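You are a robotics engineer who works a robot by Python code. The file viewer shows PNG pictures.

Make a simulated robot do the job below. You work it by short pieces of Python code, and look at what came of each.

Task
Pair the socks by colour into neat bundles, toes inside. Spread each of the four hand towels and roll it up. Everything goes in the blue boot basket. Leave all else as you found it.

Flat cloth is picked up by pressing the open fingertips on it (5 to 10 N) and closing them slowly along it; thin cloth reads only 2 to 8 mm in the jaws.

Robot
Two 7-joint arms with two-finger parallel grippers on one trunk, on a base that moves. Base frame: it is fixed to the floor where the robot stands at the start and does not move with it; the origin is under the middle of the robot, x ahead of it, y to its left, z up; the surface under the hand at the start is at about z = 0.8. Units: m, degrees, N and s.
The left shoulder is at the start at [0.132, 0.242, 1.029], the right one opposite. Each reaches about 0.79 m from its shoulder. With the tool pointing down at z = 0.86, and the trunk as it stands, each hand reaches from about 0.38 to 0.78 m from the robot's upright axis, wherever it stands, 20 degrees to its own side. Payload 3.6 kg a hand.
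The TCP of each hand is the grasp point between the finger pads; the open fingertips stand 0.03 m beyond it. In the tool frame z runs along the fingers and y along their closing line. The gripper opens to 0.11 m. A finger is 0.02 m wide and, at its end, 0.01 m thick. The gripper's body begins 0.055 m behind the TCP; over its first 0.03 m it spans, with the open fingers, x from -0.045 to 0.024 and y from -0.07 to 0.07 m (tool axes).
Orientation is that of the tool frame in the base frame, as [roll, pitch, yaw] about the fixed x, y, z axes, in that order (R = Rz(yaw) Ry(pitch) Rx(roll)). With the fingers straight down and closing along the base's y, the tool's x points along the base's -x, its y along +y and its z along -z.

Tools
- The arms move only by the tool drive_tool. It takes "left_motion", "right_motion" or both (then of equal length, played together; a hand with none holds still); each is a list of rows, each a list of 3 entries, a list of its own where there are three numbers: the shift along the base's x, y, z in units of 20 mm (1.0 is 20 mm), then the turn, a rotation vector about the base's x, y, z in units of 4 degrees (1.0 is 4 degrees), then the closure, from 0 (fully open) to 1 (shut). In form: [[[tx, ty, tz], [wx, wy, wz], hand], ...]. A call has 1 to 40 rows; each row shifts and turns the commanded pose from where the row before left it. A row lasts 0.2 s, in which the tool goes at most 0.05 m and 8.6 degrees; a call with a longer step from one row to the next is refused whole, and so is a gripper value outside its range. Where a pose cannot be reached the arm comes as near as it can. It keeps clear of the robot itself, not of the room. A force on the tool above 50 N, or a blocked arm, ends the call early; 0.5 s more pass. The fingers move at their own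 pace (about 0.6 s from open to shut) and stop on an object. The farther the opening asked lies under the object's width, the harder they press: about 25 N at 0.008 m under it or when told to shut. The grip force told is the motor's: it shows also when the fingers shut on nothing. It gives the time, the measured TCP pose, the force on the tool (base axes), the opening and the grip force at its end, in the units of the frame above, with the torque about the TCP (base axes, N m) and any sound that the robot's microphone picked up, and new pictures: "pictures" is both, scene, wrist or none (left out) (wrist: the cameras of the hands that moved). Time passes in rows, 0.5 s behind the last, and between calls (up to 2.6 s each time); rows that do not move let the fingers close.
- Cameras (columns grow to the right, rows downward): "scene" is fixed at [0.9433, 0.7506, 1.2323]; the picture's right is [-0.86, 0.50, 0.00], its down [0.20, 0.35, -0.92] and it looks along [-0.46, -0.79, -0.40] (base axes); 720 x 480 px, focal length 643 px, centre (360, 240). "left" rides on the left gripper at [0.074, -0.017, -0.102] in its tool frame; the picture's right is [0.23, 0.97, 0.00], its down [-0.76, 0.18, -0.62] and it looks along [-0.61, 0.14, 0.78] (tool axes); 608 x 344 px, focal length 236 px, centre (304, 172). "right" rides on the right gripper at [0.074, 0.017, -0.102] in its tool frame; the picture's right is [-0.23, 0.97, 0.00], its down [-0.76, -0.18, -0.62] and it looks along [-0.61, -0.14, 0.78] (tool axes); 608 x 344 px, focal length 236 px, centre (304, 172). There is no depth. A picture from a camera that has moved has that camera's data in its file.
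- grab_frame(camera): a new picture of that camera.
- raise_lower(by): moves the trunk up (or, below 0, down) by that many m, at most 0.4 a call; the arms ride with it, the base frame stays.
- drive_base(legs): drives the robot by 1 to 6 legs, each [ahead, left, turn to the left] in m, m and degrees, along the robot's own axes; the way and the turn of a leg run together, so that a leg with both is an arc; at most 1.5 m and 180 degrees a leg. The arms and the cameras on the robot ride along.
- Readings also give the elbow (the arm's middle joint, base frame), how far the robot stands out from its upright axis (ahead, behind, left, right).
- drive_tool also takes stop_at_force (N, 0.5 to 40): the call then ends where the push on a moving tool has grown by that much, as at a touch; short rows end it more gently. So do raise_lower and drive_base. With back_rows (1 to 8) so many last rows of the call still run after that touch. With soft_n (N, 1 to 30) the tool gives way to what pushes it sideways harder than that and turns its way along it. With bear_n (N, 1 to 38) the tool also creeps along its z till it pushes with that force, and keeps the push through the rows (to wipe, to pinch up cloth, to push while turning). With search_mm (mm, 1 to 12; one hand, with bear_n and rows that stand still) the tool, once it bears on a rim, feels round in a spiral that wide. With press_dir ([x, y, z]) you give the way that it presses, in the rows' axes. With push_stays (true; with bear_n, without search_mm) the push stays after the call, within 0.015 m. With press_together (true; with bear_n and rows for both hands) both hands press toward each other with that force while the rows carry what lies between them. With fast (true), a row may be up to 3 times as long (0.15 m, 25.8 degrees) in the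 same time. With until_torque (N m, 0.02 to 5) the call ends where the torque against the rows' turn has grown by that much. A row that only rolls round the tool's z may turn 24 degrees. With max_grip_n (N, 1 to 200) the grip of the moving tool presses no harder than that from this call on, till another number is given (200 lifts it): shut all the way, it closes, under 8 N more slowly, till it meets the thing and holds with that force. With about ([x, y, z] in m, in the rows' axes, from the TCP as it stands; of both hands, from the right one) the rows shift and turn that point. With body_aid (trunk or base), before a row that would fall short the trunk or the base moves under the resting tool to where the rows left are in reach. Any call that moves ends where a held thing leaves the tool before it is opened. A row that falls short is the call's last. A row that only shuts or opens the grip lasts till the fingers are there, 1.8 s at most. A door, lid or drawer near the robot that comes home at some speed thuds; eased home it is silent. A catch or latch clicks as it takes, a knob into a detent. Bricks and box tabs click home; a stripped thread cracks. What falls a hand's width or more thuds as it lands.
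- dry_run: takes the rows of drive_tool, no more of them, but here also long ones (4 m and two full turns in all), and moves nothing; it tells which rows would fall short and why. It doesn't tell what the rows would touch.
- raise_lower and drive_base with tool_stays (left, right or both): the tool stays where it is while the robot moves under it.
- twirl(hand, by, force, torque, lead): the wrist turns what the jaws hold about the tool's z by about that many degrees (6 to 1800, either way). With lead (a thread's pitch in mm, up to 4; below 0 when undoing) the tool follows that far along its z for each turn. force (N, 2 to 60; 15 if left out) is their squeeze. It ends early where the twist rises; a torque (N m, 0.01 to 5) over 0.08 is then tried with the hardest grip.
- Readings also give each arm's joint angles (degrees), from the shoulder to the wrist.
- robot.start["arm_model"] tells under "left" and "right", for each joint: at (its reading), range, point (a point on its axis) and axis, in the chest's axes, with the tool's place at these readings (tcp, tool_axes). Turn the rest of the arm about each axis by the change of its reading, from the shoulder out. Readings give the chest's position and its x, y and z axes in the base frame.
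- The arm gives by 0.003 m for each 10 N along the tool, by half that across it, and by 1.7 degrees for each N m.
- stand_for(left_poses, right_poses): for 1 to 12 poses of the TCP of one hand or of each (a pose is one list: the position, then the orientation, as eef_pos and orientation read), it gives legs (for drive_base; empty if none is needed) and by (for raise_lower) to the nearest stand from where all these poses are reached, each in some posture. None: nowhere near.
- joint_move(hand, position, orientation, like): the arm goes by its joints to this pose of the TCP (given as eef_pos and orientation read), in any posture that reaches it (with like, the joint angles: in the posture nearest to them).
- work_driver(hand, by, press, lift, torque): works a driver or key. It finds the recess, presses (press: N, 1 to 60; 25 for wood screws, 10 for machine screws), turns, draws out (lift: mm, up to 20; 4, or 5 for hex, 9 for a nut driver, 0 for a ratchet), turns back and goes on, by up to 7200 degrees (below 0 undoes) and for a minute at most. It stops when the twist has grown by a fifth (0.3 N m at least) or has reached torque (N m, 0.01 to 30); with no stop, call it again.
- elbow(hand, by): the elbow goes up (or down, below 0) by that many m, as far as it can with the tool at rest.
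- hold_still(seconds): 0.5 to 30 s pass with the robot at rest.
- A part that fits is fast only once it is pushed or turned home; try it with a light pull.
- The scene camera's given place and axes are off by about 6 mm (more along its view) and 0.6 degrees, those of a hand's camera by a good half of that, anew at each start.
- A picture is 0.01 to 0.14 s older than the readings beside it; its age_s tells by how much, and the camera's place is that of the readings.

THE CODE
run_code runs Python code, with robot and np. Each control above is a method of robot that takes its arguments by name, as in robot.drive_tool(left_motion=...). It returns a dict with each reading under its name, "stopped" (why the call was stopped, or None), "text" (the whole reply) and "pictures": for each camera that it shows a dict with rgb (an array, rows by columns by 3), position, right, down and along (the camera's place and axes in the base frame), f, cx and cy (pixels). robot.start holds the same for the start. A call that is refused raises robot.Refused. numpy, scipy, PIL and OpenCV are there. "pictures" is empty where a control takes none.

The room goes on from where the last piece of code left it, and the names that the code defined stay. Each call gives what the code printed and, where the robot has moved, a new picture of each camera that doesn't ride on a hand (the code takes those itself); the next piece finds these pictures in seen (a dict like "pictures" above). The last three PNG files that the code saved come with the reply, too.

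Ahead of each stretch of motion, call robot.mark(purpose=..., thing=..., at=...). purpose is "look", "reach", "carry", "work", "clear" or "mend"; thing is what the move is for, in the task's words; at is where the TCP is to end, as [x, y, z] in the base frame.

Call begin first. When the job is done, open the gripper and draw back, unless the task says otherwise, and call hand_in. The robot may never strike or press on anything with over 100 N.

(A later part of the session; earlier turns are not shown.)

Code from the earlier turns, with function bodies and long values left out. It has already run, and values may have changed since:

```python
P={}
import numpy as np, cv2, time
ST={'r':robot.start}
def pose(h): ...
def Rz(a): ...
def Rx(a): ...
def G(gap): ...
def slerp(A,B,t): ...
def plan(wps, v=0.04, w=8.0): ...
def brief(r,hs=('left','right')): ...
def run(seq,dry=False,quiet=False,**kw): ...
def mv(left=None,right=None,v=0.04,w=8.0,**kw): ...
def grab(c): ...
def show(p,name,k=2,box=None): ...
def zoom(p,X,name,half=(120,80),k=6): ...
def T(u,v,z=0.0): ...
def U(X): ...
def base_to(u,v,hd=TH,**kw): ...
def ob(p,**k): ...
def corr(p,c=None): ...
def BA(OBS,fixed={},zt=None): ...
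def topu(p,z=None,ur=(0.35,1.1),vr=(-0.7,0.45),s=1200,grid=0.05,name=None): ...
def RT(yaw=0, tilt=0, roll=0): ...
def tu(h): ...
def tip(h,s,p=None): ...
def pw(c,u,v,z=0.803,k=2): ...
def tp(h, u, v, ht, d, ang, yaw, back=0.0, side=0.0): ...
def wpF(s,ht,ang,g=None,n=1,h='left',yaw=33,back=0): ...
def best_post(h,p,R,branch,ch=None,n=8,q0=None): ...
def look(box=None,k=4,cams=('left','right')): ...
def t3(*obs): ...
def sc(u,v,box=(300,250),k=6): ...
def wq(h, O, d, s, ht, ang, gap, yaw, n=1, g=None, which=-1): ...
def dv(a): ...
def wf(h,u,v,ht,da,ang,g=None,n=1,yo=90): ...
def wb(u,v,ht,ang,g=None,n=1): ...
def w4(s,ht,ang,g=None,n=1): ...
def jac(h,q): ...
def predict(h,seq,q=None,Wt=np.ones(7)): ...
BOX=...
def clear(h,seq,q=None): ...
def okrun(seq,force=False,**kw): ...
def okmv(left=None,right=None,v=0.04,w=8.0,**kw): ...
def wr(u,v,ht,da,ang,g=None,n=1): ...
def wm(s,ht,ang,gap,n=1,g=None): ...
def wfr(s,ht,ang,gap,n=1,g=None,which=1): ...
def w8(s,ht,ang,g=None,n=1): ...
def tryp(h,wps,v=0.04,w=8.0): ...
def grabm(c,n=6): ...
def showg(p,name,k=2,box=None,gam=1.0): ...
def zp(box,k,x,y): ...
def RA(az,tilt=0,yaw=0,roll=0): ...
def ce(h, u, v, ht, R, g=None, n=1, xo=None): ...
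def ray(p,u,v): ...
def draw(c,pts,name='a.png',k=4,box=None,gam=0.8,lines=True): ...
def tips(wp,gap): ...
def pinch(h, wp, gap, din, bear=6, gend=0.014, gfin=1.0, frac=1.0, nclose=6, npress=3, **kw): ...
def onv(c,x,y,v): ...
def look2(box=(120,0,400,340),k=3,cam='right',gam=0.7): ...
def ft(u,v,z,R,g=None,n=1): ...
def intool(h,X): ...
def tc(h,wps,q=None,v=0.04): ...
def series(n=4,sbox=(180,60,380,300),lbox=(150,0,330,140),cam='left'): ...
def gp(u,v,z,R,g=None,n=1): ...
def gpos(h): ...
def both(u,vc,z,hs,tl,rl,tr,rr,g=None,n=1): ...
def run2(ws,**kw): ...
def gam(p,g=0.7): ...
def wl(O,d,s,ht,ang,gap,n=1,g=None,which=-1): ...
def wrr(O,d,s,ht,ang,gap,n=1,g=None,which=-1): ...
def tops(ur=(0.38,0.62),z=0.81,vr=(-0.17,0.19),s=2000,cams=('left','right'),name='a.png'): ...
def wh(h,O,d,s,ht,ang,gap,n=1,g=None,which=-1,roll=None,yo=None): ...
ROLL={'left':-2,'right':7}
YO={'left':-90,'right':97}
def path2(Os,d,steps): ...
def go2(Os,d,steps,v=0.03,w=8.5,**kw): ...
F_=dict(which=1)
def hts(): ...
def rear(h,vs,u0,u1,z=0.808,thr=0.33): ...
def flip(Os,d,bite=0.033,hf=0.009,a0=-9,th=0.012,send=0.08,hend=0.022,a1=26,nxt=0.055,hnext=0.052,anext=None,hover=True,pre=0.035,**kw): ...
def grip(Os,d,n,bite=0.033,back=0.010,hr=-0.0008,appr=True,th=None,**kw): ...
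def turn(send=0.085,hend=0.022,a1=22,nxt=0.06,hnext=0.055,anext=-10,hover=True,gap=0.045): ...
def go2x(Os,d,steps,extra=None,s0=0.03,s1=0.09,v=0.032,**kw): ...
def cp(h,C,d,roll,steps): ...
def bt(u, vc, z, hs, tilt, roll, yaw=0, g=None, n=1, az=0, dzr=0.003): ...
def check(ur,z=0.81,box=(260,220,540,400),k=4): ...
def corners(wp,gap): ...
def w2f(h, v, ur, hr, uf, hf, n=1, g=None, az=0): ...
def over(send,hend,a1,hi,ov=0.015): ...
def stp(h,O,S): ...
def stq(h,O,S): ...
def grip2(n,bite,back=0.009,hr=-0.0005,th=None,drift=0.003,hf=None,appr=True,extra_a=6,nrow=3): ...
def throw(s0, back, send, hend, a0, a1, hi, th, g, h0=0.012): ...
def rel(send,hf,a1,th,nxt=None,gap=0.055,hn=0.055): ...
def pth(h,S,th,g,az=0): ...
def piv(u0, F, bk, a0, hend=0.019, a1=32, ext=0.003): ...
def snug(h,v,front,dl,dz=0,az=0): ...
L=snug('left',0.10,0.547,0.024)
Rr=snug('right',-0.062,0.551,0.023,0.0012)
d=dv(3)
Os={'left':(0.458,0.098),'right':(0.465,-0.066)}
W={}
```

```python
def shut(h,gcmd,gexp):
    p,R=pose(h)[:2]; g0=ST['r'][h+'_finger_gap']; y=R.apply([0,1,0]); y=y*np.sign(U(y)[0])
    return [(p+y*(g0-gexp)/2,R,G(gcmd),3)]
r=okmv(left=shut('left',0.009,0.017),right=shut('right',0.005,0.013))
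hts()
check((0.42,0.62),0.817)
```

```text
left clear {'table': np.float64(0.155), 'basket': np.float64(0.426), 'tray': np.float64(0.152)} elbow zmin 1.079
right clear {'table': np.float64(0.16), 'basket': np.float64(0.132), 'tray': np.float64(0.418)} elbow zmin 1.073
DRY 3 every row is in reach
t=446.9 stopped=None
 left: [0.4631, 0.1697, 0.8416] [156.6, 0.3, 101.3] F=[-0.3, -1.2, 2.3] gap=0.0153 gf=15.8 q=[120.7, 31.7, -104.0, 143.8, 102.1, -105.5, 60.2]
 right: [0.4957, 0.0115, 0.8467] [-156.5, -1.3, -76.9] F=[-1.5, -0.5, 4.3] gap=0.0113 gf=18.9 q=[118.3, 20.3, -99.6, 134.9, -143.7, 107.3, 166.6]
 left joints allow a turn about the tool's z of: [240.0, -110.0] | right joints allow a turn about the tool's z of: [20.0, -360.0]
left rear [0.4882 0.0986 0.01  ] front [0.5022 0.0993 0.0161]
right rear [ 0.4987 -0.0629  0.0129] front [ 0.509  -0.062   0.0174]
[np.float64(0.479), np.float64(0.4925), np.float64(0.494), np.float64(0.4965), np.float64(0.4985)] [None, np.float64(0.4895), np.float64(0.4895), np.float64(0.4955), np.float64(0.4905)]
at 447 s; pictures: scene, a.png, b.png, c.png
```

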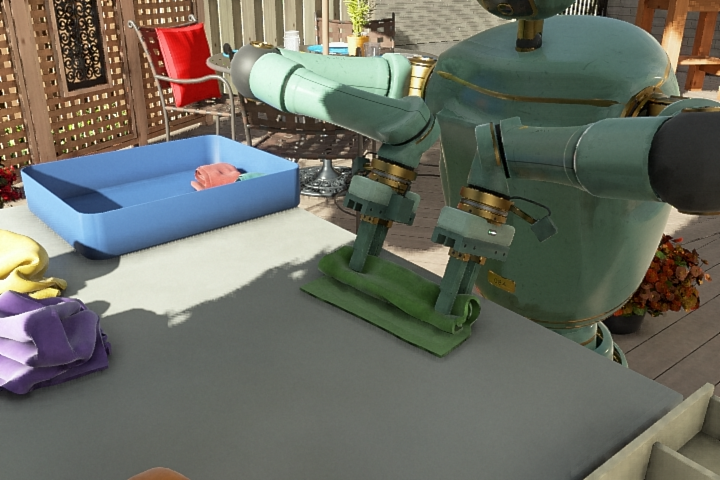

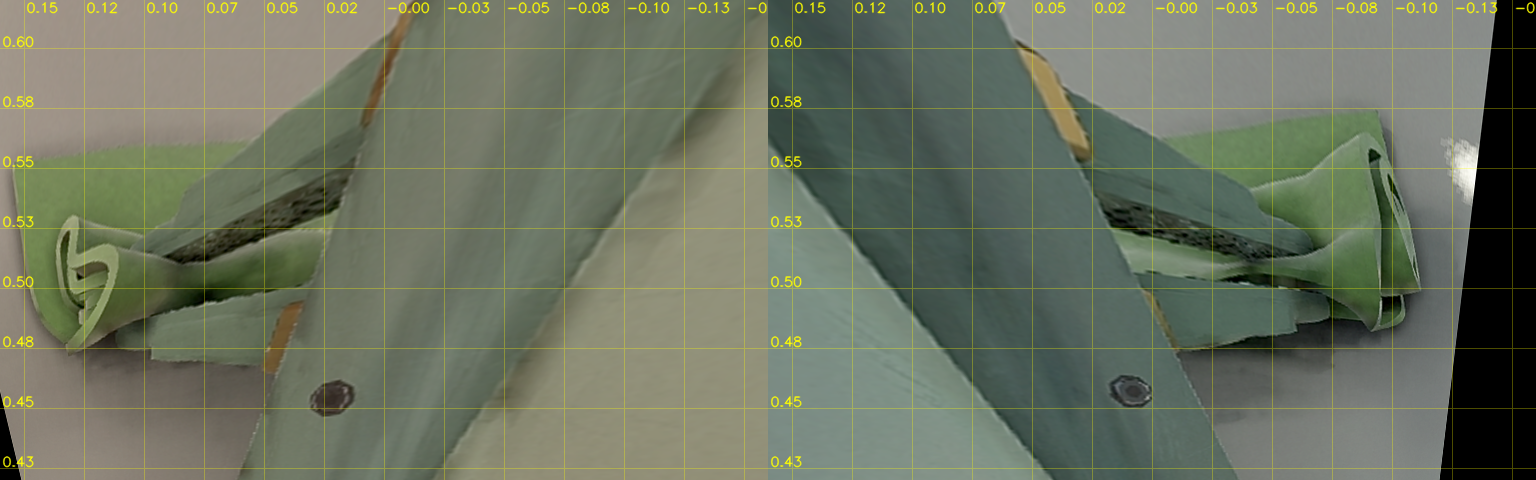

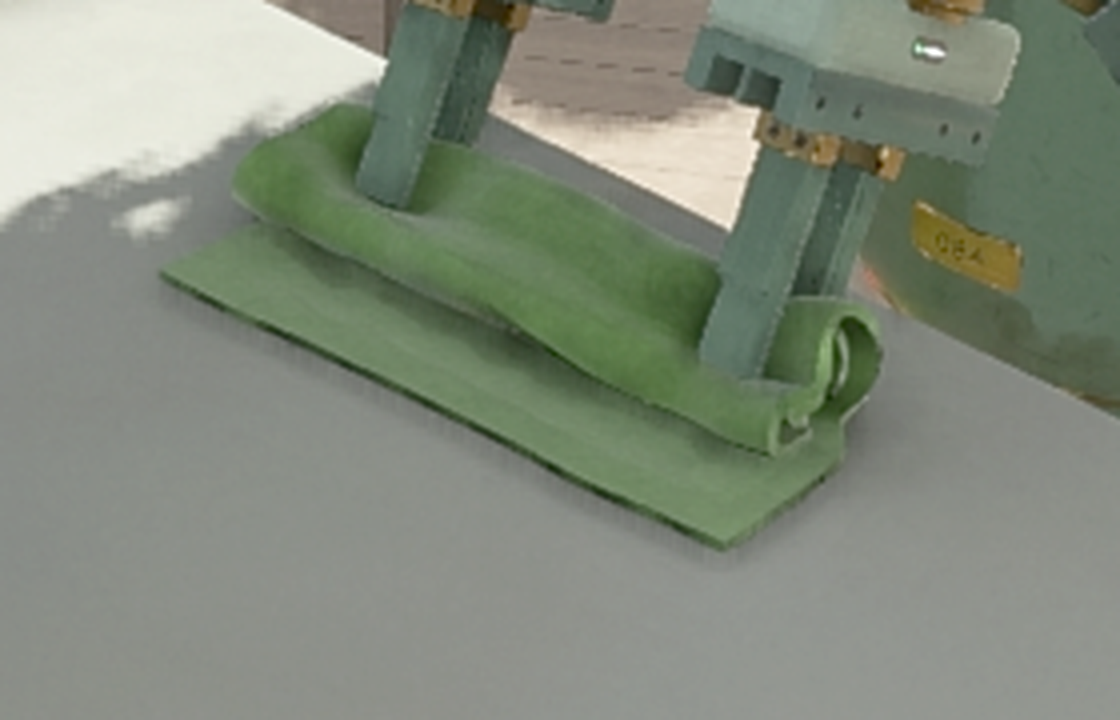

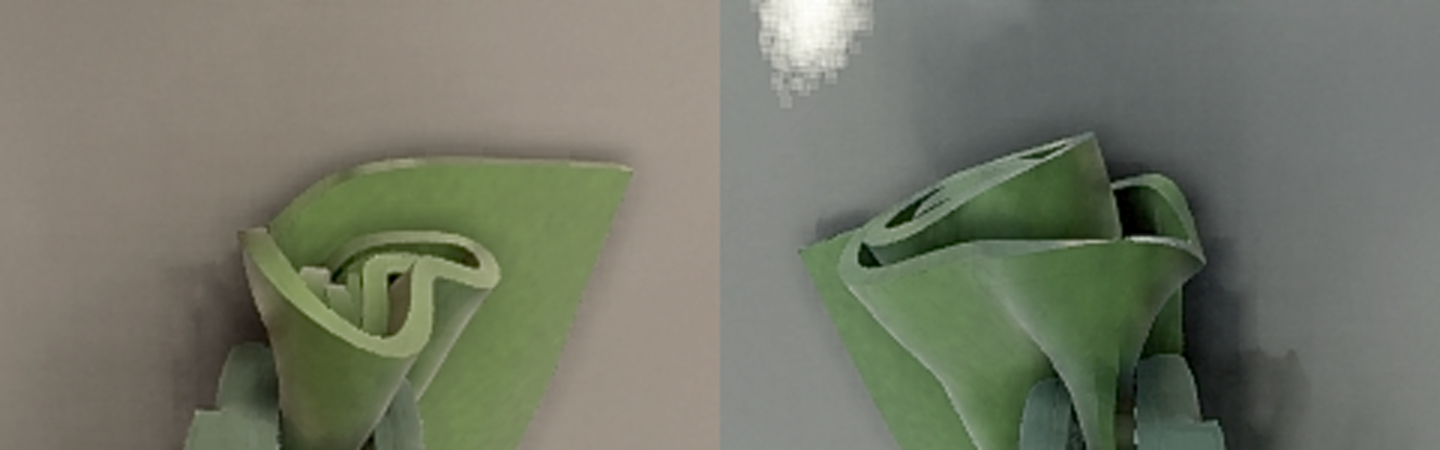

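```python
ROLL.update(left=-1,right=-1)
dvs=[0,0,0.002,0.004,0.006,0.007]
L=pth('left',[(u,0.099+e,h,a,-87,n) for (u,h,a,n),e in zip(piv(0.495,0.528,0.012,-22,0.022,ext=0.005),dvs)],0.0153,G(0.009))
Rr=pth('right',[(u,-0.0625+e,h+0.001,a,94,n) for (u,h,a,n),e in zip(piv(0.504,0.548,0.012,-23,0.024,ext=0.006),dvs)],0.0113,G(0.005))
r=okmv(left=L,right=Rr,v=0.03,w=8.5)
hts()
check((0.44,0.62),0.817)
```

```text
left clear {'table': np.float64(0.15), 'basket': np.float64(0.433), 'tray': np.float64(0.136)} elbow zmin 1.054
right clear {'table': np.float64(0.156), 'basket': np.float64(0.12), 'tray': np.float64(0.404)} elbow zmin 1.044
DRY 11 every row is in reach
t=449.5 stopped=None
 left: [0.5154, 0.1852, 0.848] [-148.0, -0.6, 101.1] F=[-0.7, -1.2, 1.7] gap=0.0149 gf=15.0 q=[114.9, 29.0, -102.0, 94.8, 162.4, -115.2, 14.7]
 right: [0.5604, 0.0288, 0.854] [147.4, 0.6, -78.1] F=[-3.0, 1.9, 1.4] gap=0.0107 gf=14.4 q=[112.0, 13.3, -97.7, 78.9, -98.9, 122.9, 109.5]
 left joints allow a turn about the tool's z of: [200.0, -160.0] | right joints allow a turn about the tool's z of: [60.0, -280.0]
left rear [0.5151 0.1053 0.0255] front [0.5277 0.1059 0.0176]
right rear [ 0.5378 -0.0563  0.0276] front [ 0.5468 -0.0557  0.0218]
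[np.float64(0.483), np.float64(0.487), np.float64(0.511), np.float64(0.512), np.float64(0.514)] [None, np.float64(0.5325), np.float64(0.4975), np.float64(0.485), np.float64(0.4865)]
at 450 s; pictures: scene, a.png, b.png, c.png
```

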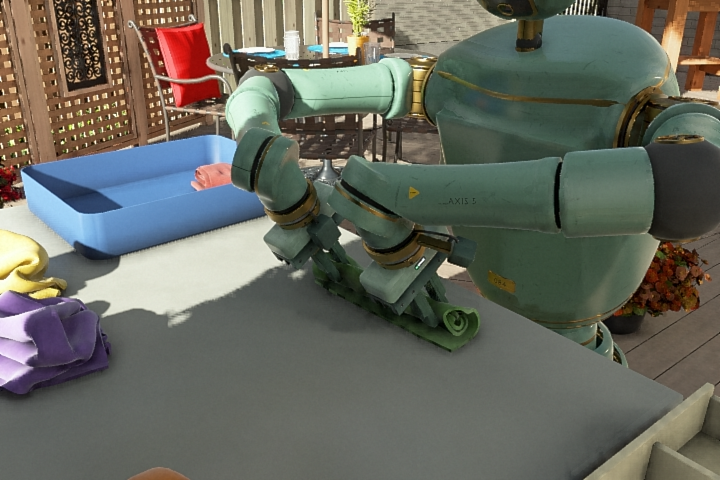

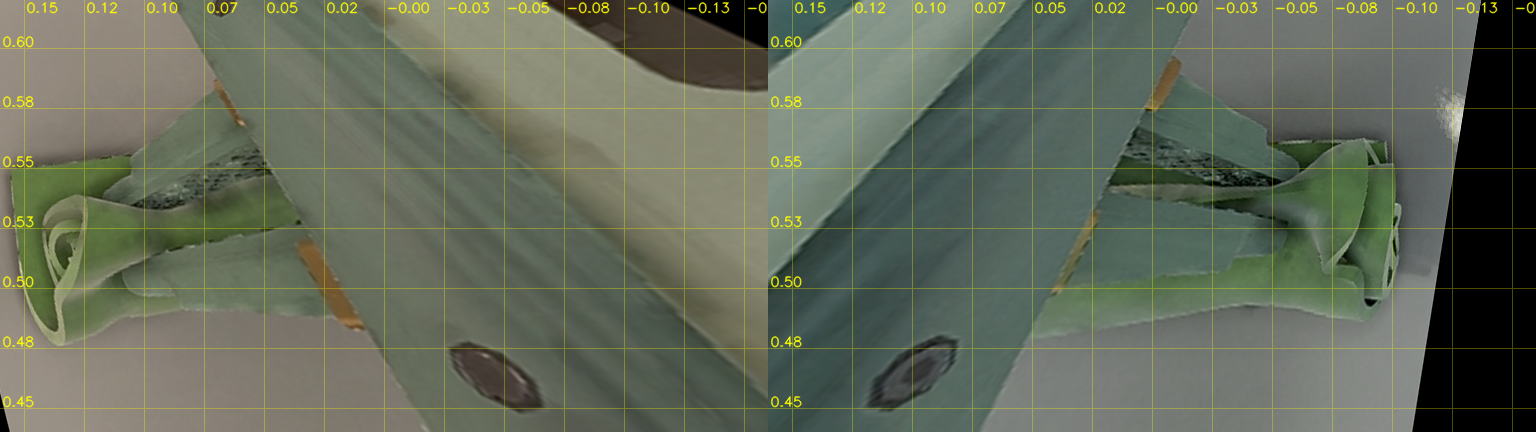

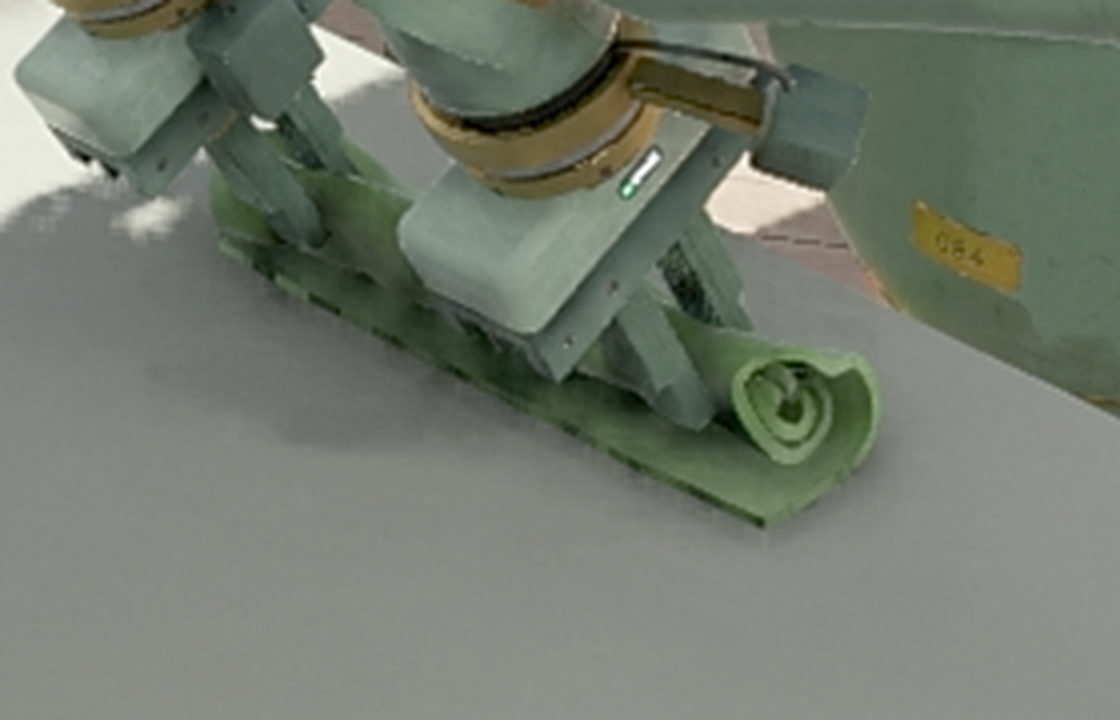

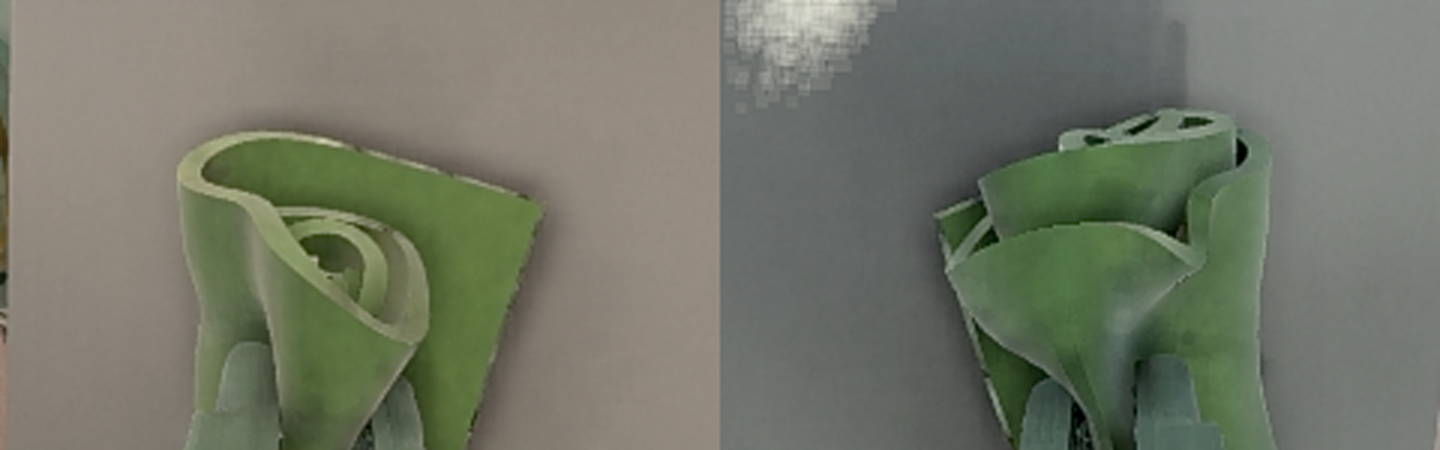

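```python
def rel2(h,v,e,hf,th,ft_=0.02):
    return [w2f(h,v,e-th*0.42,hf+0.016,e+th*0.42+0.013,hf-0.004,2),w2f(h,v,e+0.45*ft_-0.004,hf+0.020,e+0.45*ft_+0.036,hf-0.002,2),w2f(h,v,e+ft_-0.003,hf+0.025,e+ft_+0.045,hf+0.010,1),w2f(h,v,e+ft_,hf+0.048,e+ft_+0.055,hf+0.042,1)]
YO.update(left=-87,right=94); ROLL.update(left=-2)
W={'left':rel2('left',0.1055,0.521,0.0176,0.015,0.02),'right':rel2('right',-0.056,0.542,0.021,0.011,0.012)}
W['left']+=[ft(0.555,0.16,0.895,RT(-90,0,-4),G(0.06),1),ft(0.54,0.225,0.93,RT(-90,10,-8),G(0.07),2)]
W['right']+=[ft(0.56,-0.025,0.888,RT(94,-3,0),G(0.08),1),ft(0.54,0.022,0.885,RT(95,0,0),G(0.10),2)]
robot.mark(purpose='reach',thing='green hand towel',at=list(W['right'][-1][0]))
r=okmv(left=W['left'],right=W['right'],v=0.04,w=8.5)
check((0.44,0.64),0.817)
```

```text
left clear {'table': np.float64(0.152), 'basket': np.float64(0.44), 'tray': np.float64(0.136)} elbow zmin 1.054
right clear {'table': np.float64(0.155), 'basket': np.float64(0.125), 'tray': np.float64(0.378)} elbow zmin 1.044
DRY 12 every row is in reach
t=452.4 stopped=None
 left: [0.4947, 0.3067, 0.9588] [169.8, 8.0, 98.7] F=[-0.1, -0.1, -0.4] gap=0.0701 gf=0.1 q=[127.4, 64.8, -86.8, 127.6, 137.9, -108.6, 10.4]
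 right: [0.5318, 0.1019, 0.9135] [-179.7, -0.1, -76.4] F=[0.2, -0.2, -0.1] gap=0.0998 gf=0.1 q=[120.9, 7.3, -89.4, 97.1, -113.6, 110.5, 138.7]
 left joints allow a turn about the tool's z of: [220.0, -180.0] | right joints allow a turn about the tool's z of: [60.0, -310.0]
[np.float64(0.5095), np.float64(0.509), np.float64(0.506), np.float64(0.5045), np.float64(0.5025)] [None, None, None, None, None]
at 452 s; pictures: scene, a.png, b.png, c.png
```

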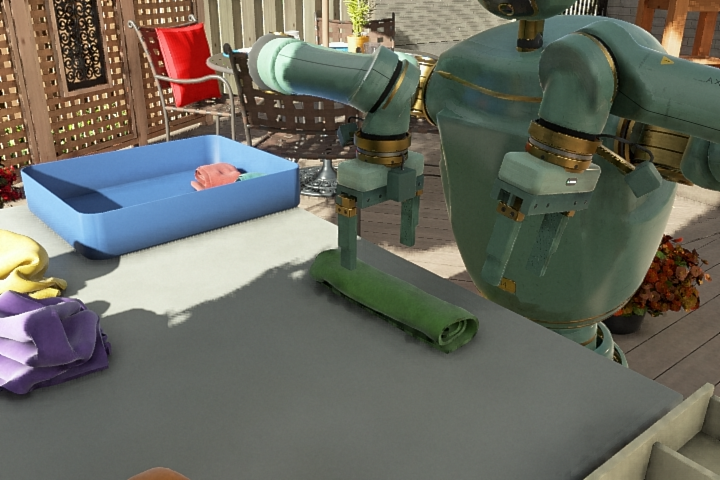

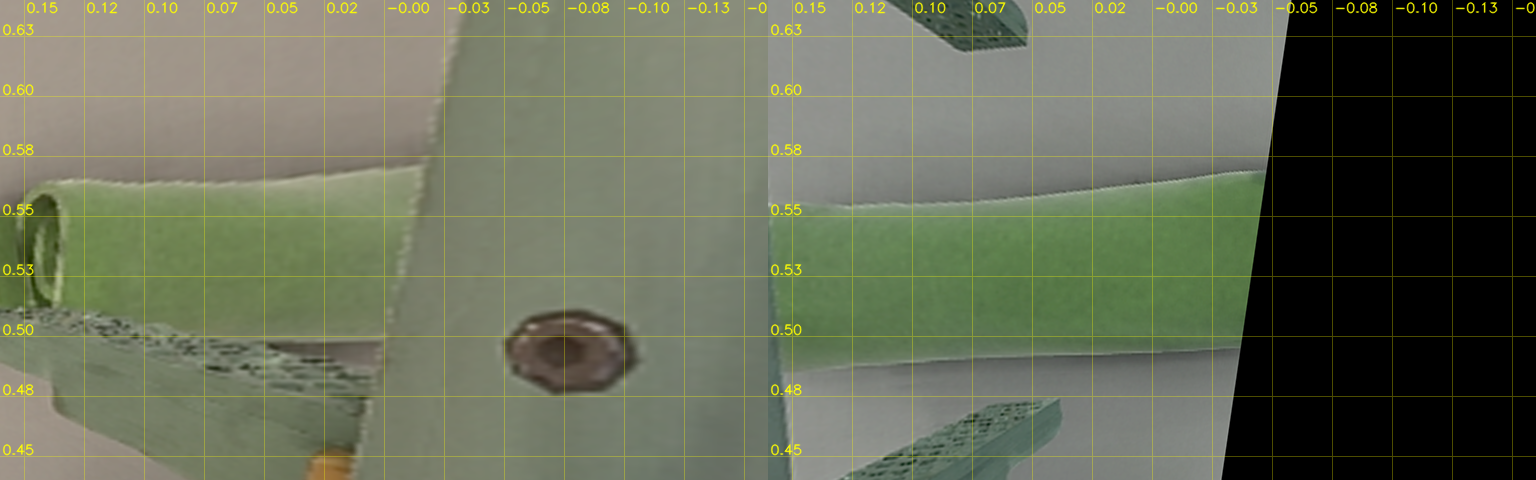

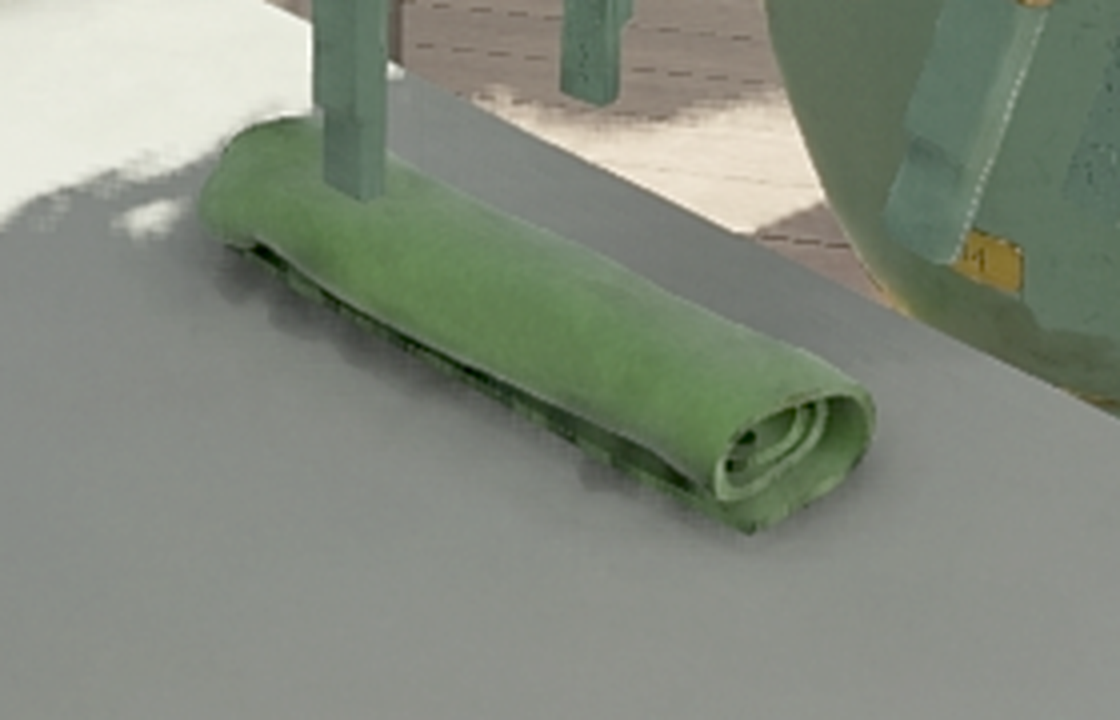

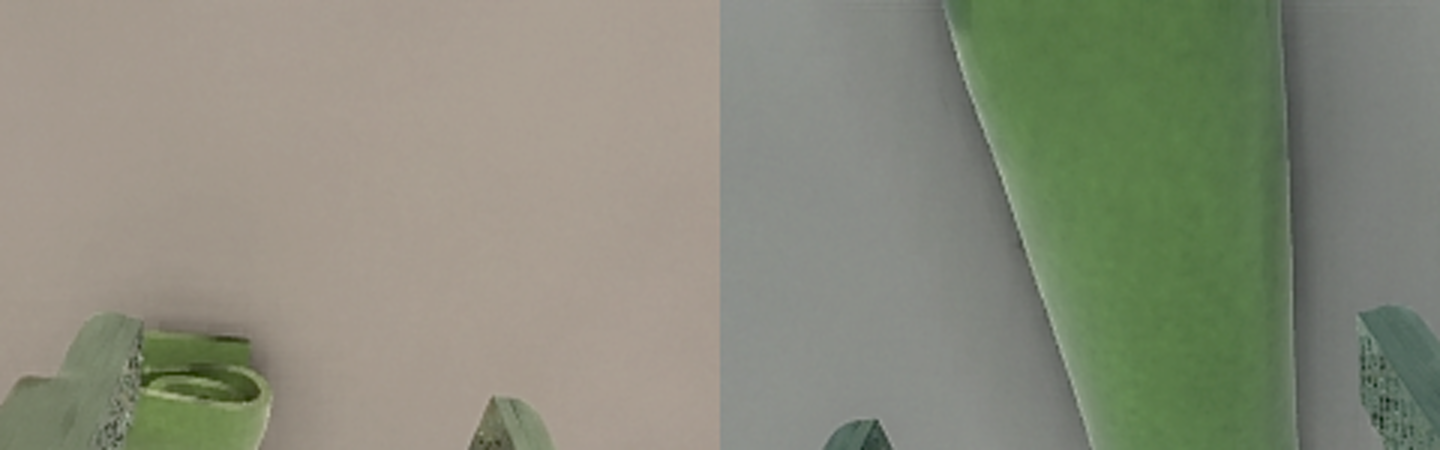

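```python
ROLL['right']=0; YO['right']=94.5
W=[w2f('right',0.026,0.481,0.03,0.577,0.03,2),w2f('right',0.026,0.483,0.001,0.575,0.001,2),w2f('right',0.026,0.505,0.001,0.555,0.001,3),w2f('right',0.026,0.516,0.001,0.544,0.001,3)]
robot.mark(purpose='reach',thing='green hand towel',at=list(W[-1][0]))
r=okmv(right=W,v=0.035)
check((0.44,0.64),0.817)
```

```text
right clear {'table': np.float64(0.165), 'basket': np.float64(0.136), 'tray': np.float64(0.335)} elbow zmin 1.044
DRY 10 every row is in reach
t=455.8 stopped=None
 right: [0.5196, 0.1049, 0.8367] [-179.8, 0.3, -76.8] F=[-0.6, -0.8, 2.5] gap=0.0288 gf=4.8 q=[112.0, 7.0, -93.6, 100.6, -119.8, 103.7, 146.0]
 right joints allow a turn about the tool's z of: [50.0, -320.0]
[np.float64(0.508), np.float64(0.508), np.float64(0.505), np.float64(0.503), np.float64(0.502)] [None, None, None, None, None]
at 456 s; pictures: scene, a.png, b.png, c.png
```

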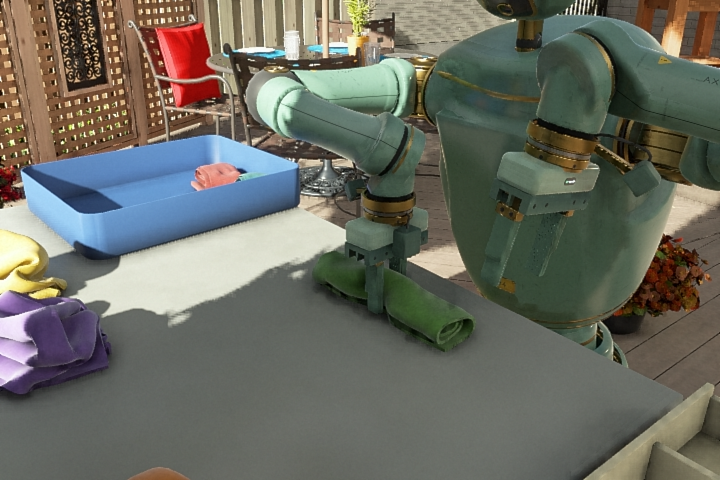

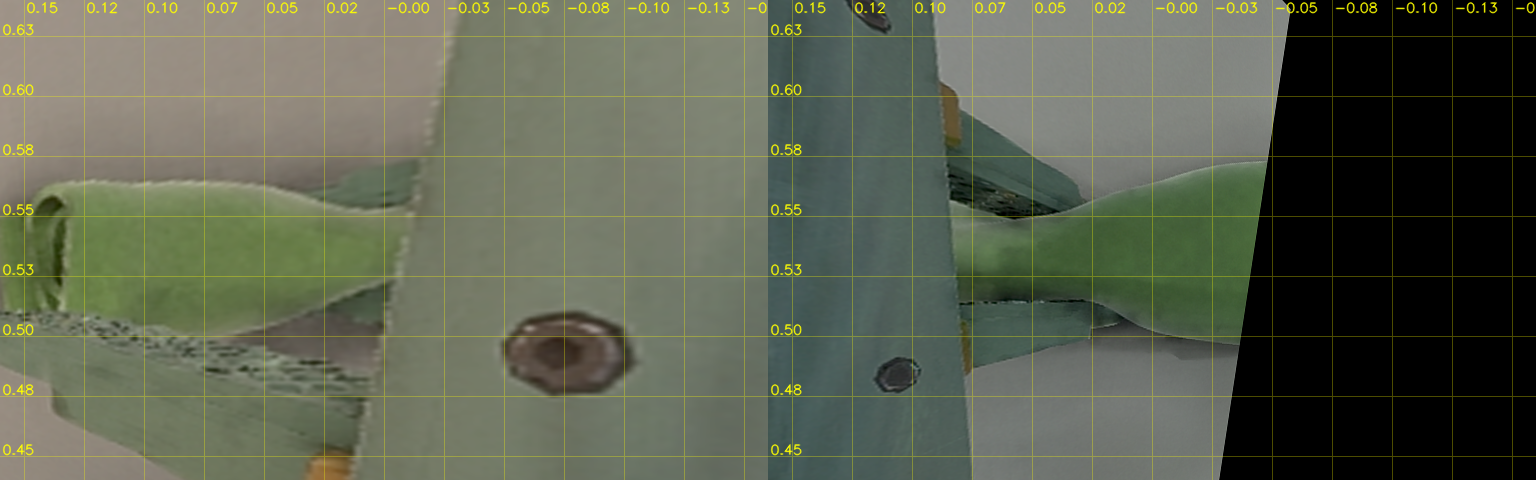

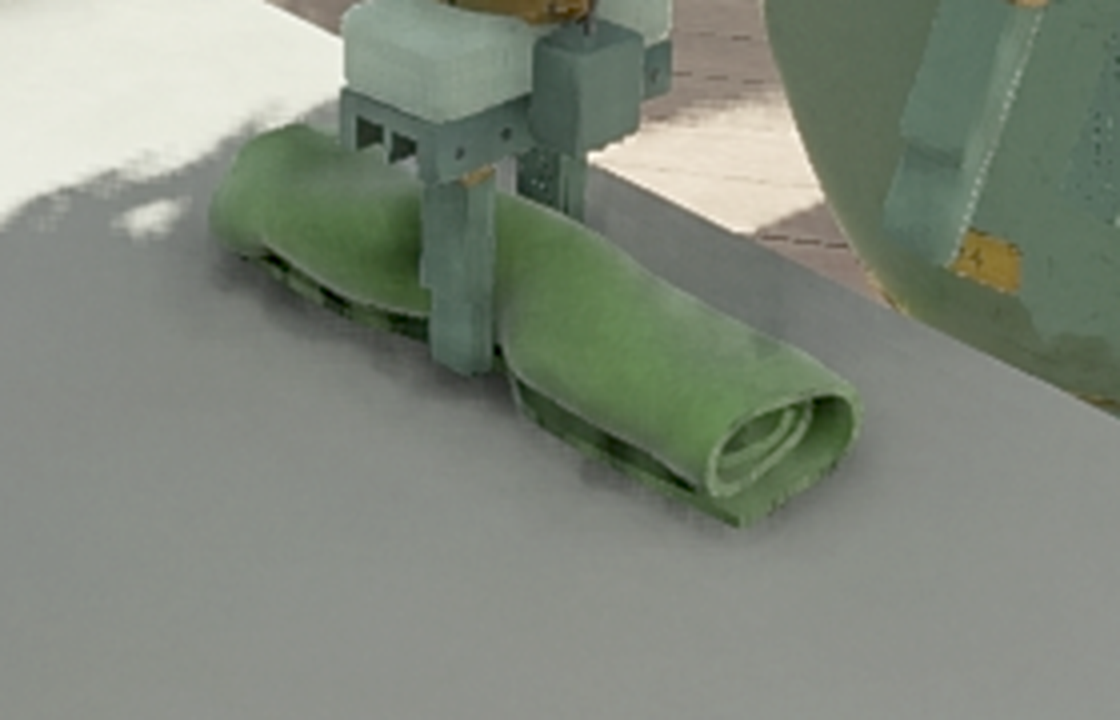

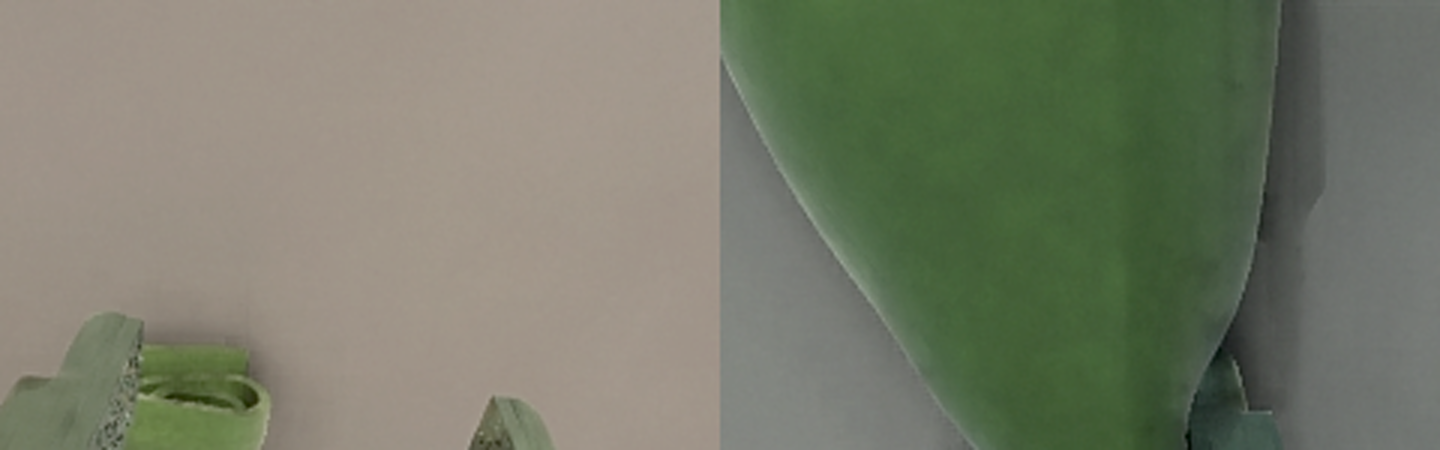

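```python
bx=(0,120,320,280)
showg(P['scene'],'a.png',5,bx,0.85)
```

```text
at 456 s; pictures: a.png
```

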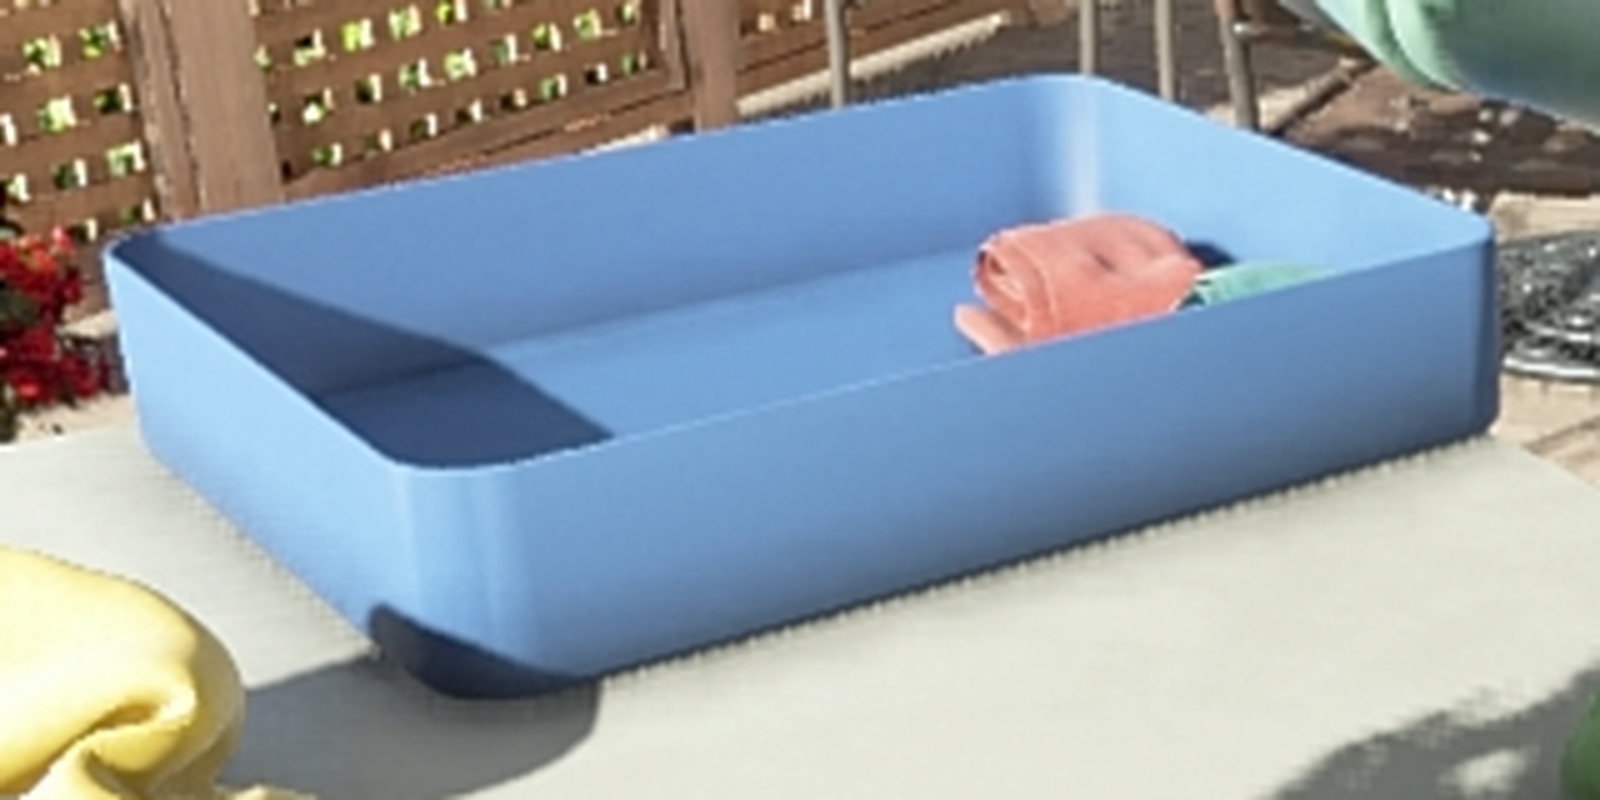

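```python
def sp(x,y,z,bx=bx,k=5): return pw('scene',*zp(bx,k,x,y),z,1).round(3)
for nm,x,y in (('left wall a',520,463),('left wall b',1440,247),('right wall a',170,222),('right wall b',1020,77),('far a',118,268),('far b',385,458),('near a',1120,84),('near b',1470,212)): print(nm,sp(x,y,0.873))
print('floor r',sp(330,392,0.803),sp(970,248,0.803),'out bottom',sp(600,680,0.80),sp(1470,438,0.80))
print('red',sp(958,312,0.815),sp(985,262,0.835))
print(BOX)
def carry(u,v,ang=18,yaw=182):
    R=Rz(yaw-90)*RT(90,-ang,0)
    return R
p0,R0_=pose('right')[:2]
Wc=[(p0+[0,0,0.012],R0_,G(0.024),2),ft(0.535,0.0,0.90,RT(97,0,0),None,2),ft(0.57,-0.16,0.965,RT(120,0,0),None,1),ft(0.62,-0.36,0.975,Rz(62)*RT(90,-5,0),None,1),ft(0.652,-0.52,0.955,Rz(88)*RT(90,-12,0),None,1),ft(0.655,-0.585,0.90,Rz(91)*RT(90,-16,0),None,2)]
q=tc('right',Wc)
Wd=[ft(0.655,-0.62,0.84,Rz(91)*RT(90,-18,0),None,2),ft(0.655,-0.66,0.812,Rz(91)*RT(90,-20,0),None,2)]
tc('right',Wc+Wd); tryp('right',Wc)
```

```text
left wall a [ 0.765 -0.375  0.873]
left wall b [ 0.414 -0.389  0.873]
right wall a [ 0.78  -0.719  0.873]
right wall b [ 0.421 -0.724  0.873]
far a [ 0.811 -0.668  0.873]
far b [ 0.796 -0.405  0.873]
near a [ 0.391 -0.685  0.873]
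near b [ 0.38  -0.421  0.873]
floor r [ 0.741 -0.69   0.803] [ 0.459 -0.711  0.803] out bottom [ 0.755 -0.363  0.8  ] [ 0.414 -0.375  0.8  ]
red [ 0.518 -0.595  0.815] [ 0.506 -0.592  0.835]
{'table': ([0.4, -0.75, 0.7], [1.06, 0.375, 0.8]), 'basket': ([0.38, -0.73, 0.8], [0.84, -0.37, 0.875]), 'tray': ([0.42, 0.385, 0.6], [1.05, 1.0, 0.86])}
{'table': 0.173, 'basket': 0.138, 'tray': 0.339} ez 1.048 q [ 142.   58. -129.   67. -121.  107.  -32.] err 0.0
{'table': 0.159, 'basket': 0.084, 'tray': 0.339} ez 1.048 q [ 126.   59. -126.   54. -117.   90.  -33.] err 0.0
24 clear {'table': np.float64(0.173), 'basket': np.float64(0.138), 'tray': np.float64(0.339)} ez 1.048 q [ 142.   58. -129.   67. -121.  107.  -32.] err 0.0
DRY 24 every row is in reach
at 456 s; pictures: scene
```

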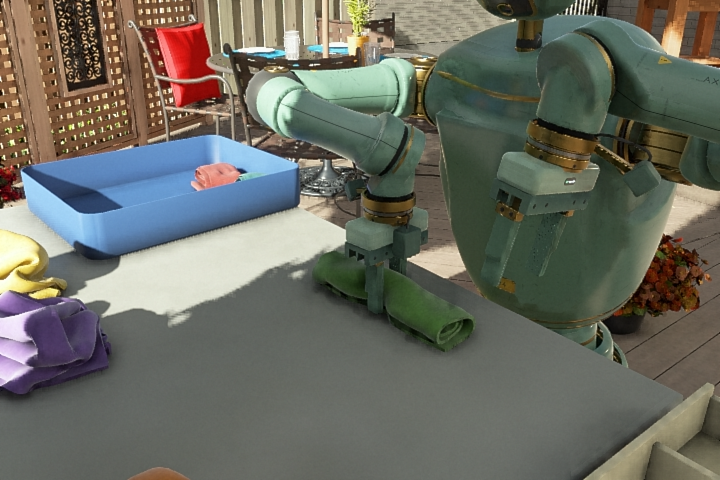

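```python
robot.mark(purpose='carry',thing='green hand towel',at=list(Wd[-1][0]))
Wc[0]=(p0+[0,0,0.004],R0_,G(0.024),2)
r=okmv(right=Wc[:2]+[ft(0.55,-0.07,0.945,RT(106,0,0),None,1)],v=0.035)
look2((180,120,520,380),4)
```

```text
right clear {'table': np.float64(0.169), 'basket': np.float64(0.137), 'tray': np.float64(0.338)} elbow zmin 1.046
DRY 8 every row is in reach
t=457.9 stopped=None
 right: [0.5541, 0.0134, 0.9738] [179.7, 0.2, -65.4] F=[-0.2, 0.3, -0.9] gap=0.0252 gf=4.7 q=[129.1, 23.0, -88.9, 103.9, -107.4, 115.5, 117.2]
 right joints allow a turn about the tool's z of: [80.0, -290.0]
at 458 s; pictures: scene, a.png, b.png
```

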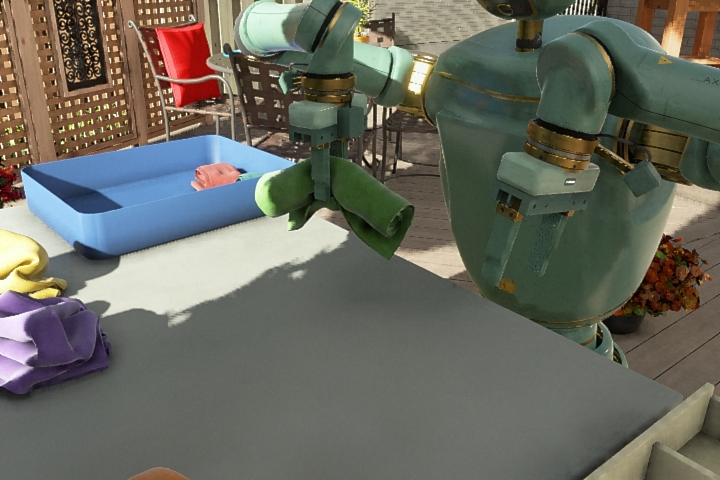

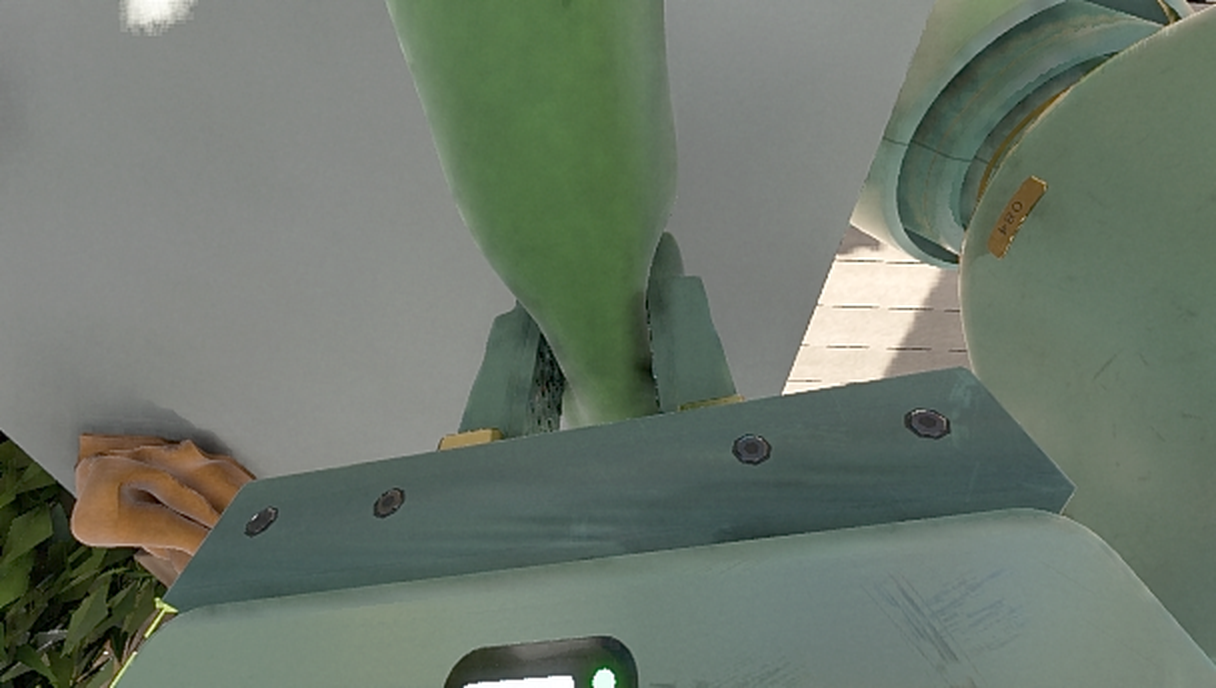

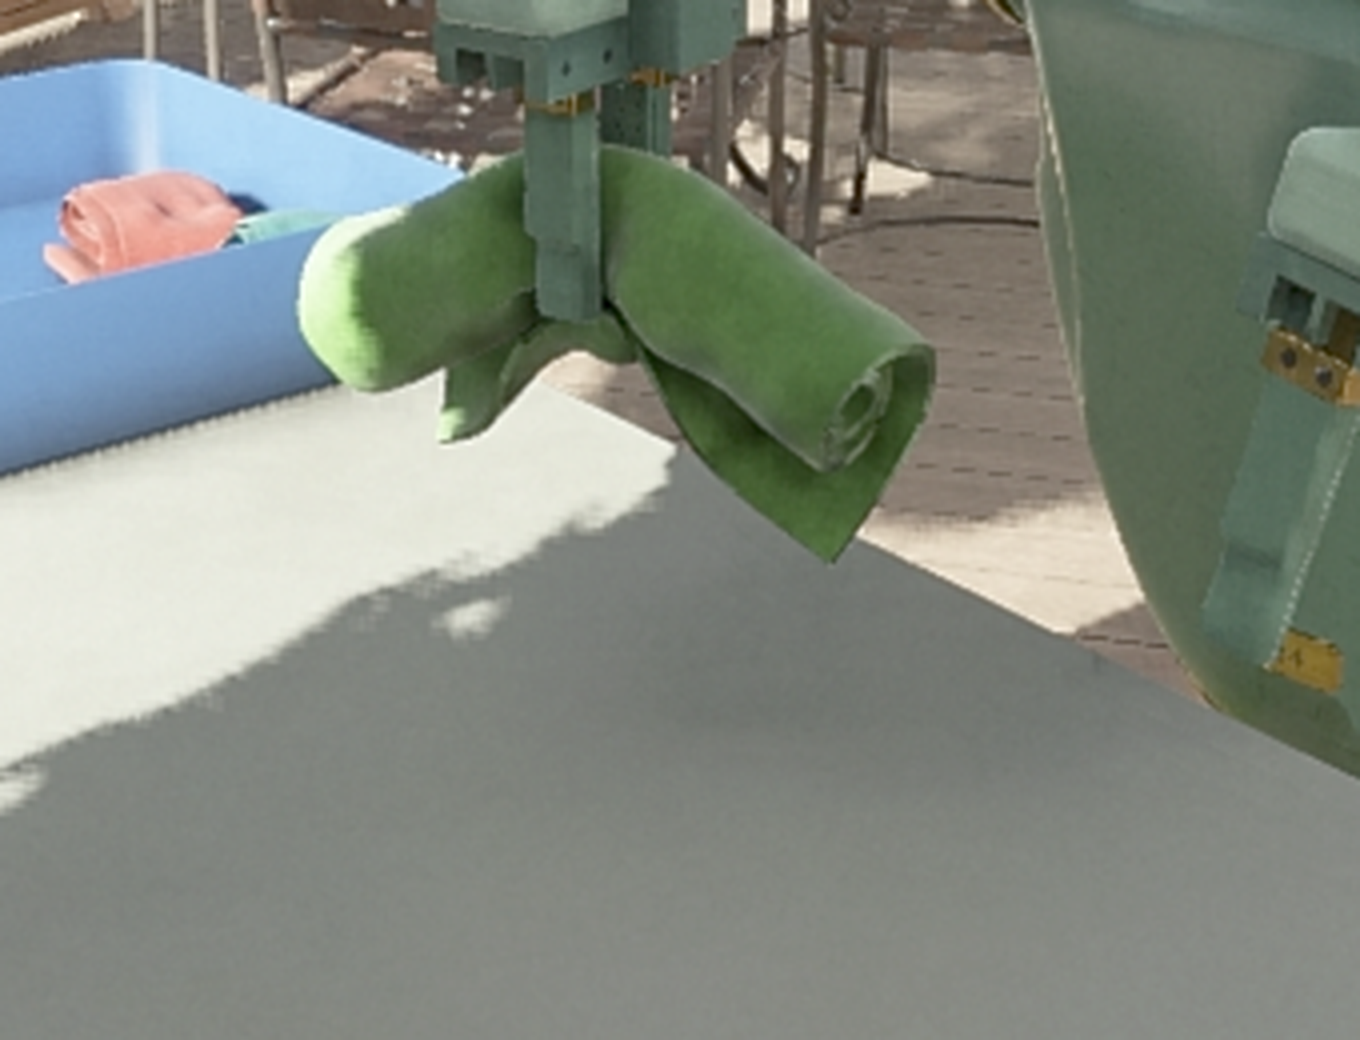

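```python
Wc2=[ft(0.585,-0.20,0.975,RT(124,0,0),None,1),ft(0.628,-0.37,0.98,Rz(63)*RT(90,-4,0),None,1),ft(0.648,-0.48,0.96,Rz(86)*RT(90,-8,0),None,1),ft(0.65,-0.53,0.90,Rz(91)*RT(90,-10,0),None,2)]
r=okmv(right=Wc2,v=0.035)
look2((0,60,330,290),4)
```

```text
right clear {'table': np.float64(0.226), 'basket': np.float64(0.159), 'tray': np.float64(0.519)} elbow zmin 1.113
DRY 16 every row is in reach
t=462.9 stopped=None
 right: [0.7214, -0.4223, 0.9293] [170.1, 0.0, 9.6] F=[-0.3, -0.2, -0.8] gap=0.0246 gf=3.0 q=[140.7, 59.9, -122.7, 74.0, -120.3, 111.9, -28.3]
 right joints allow a turn about the tool's z of: [210.0, -140.0]
at 463 s; pictures: scene, a.png, b.png
```

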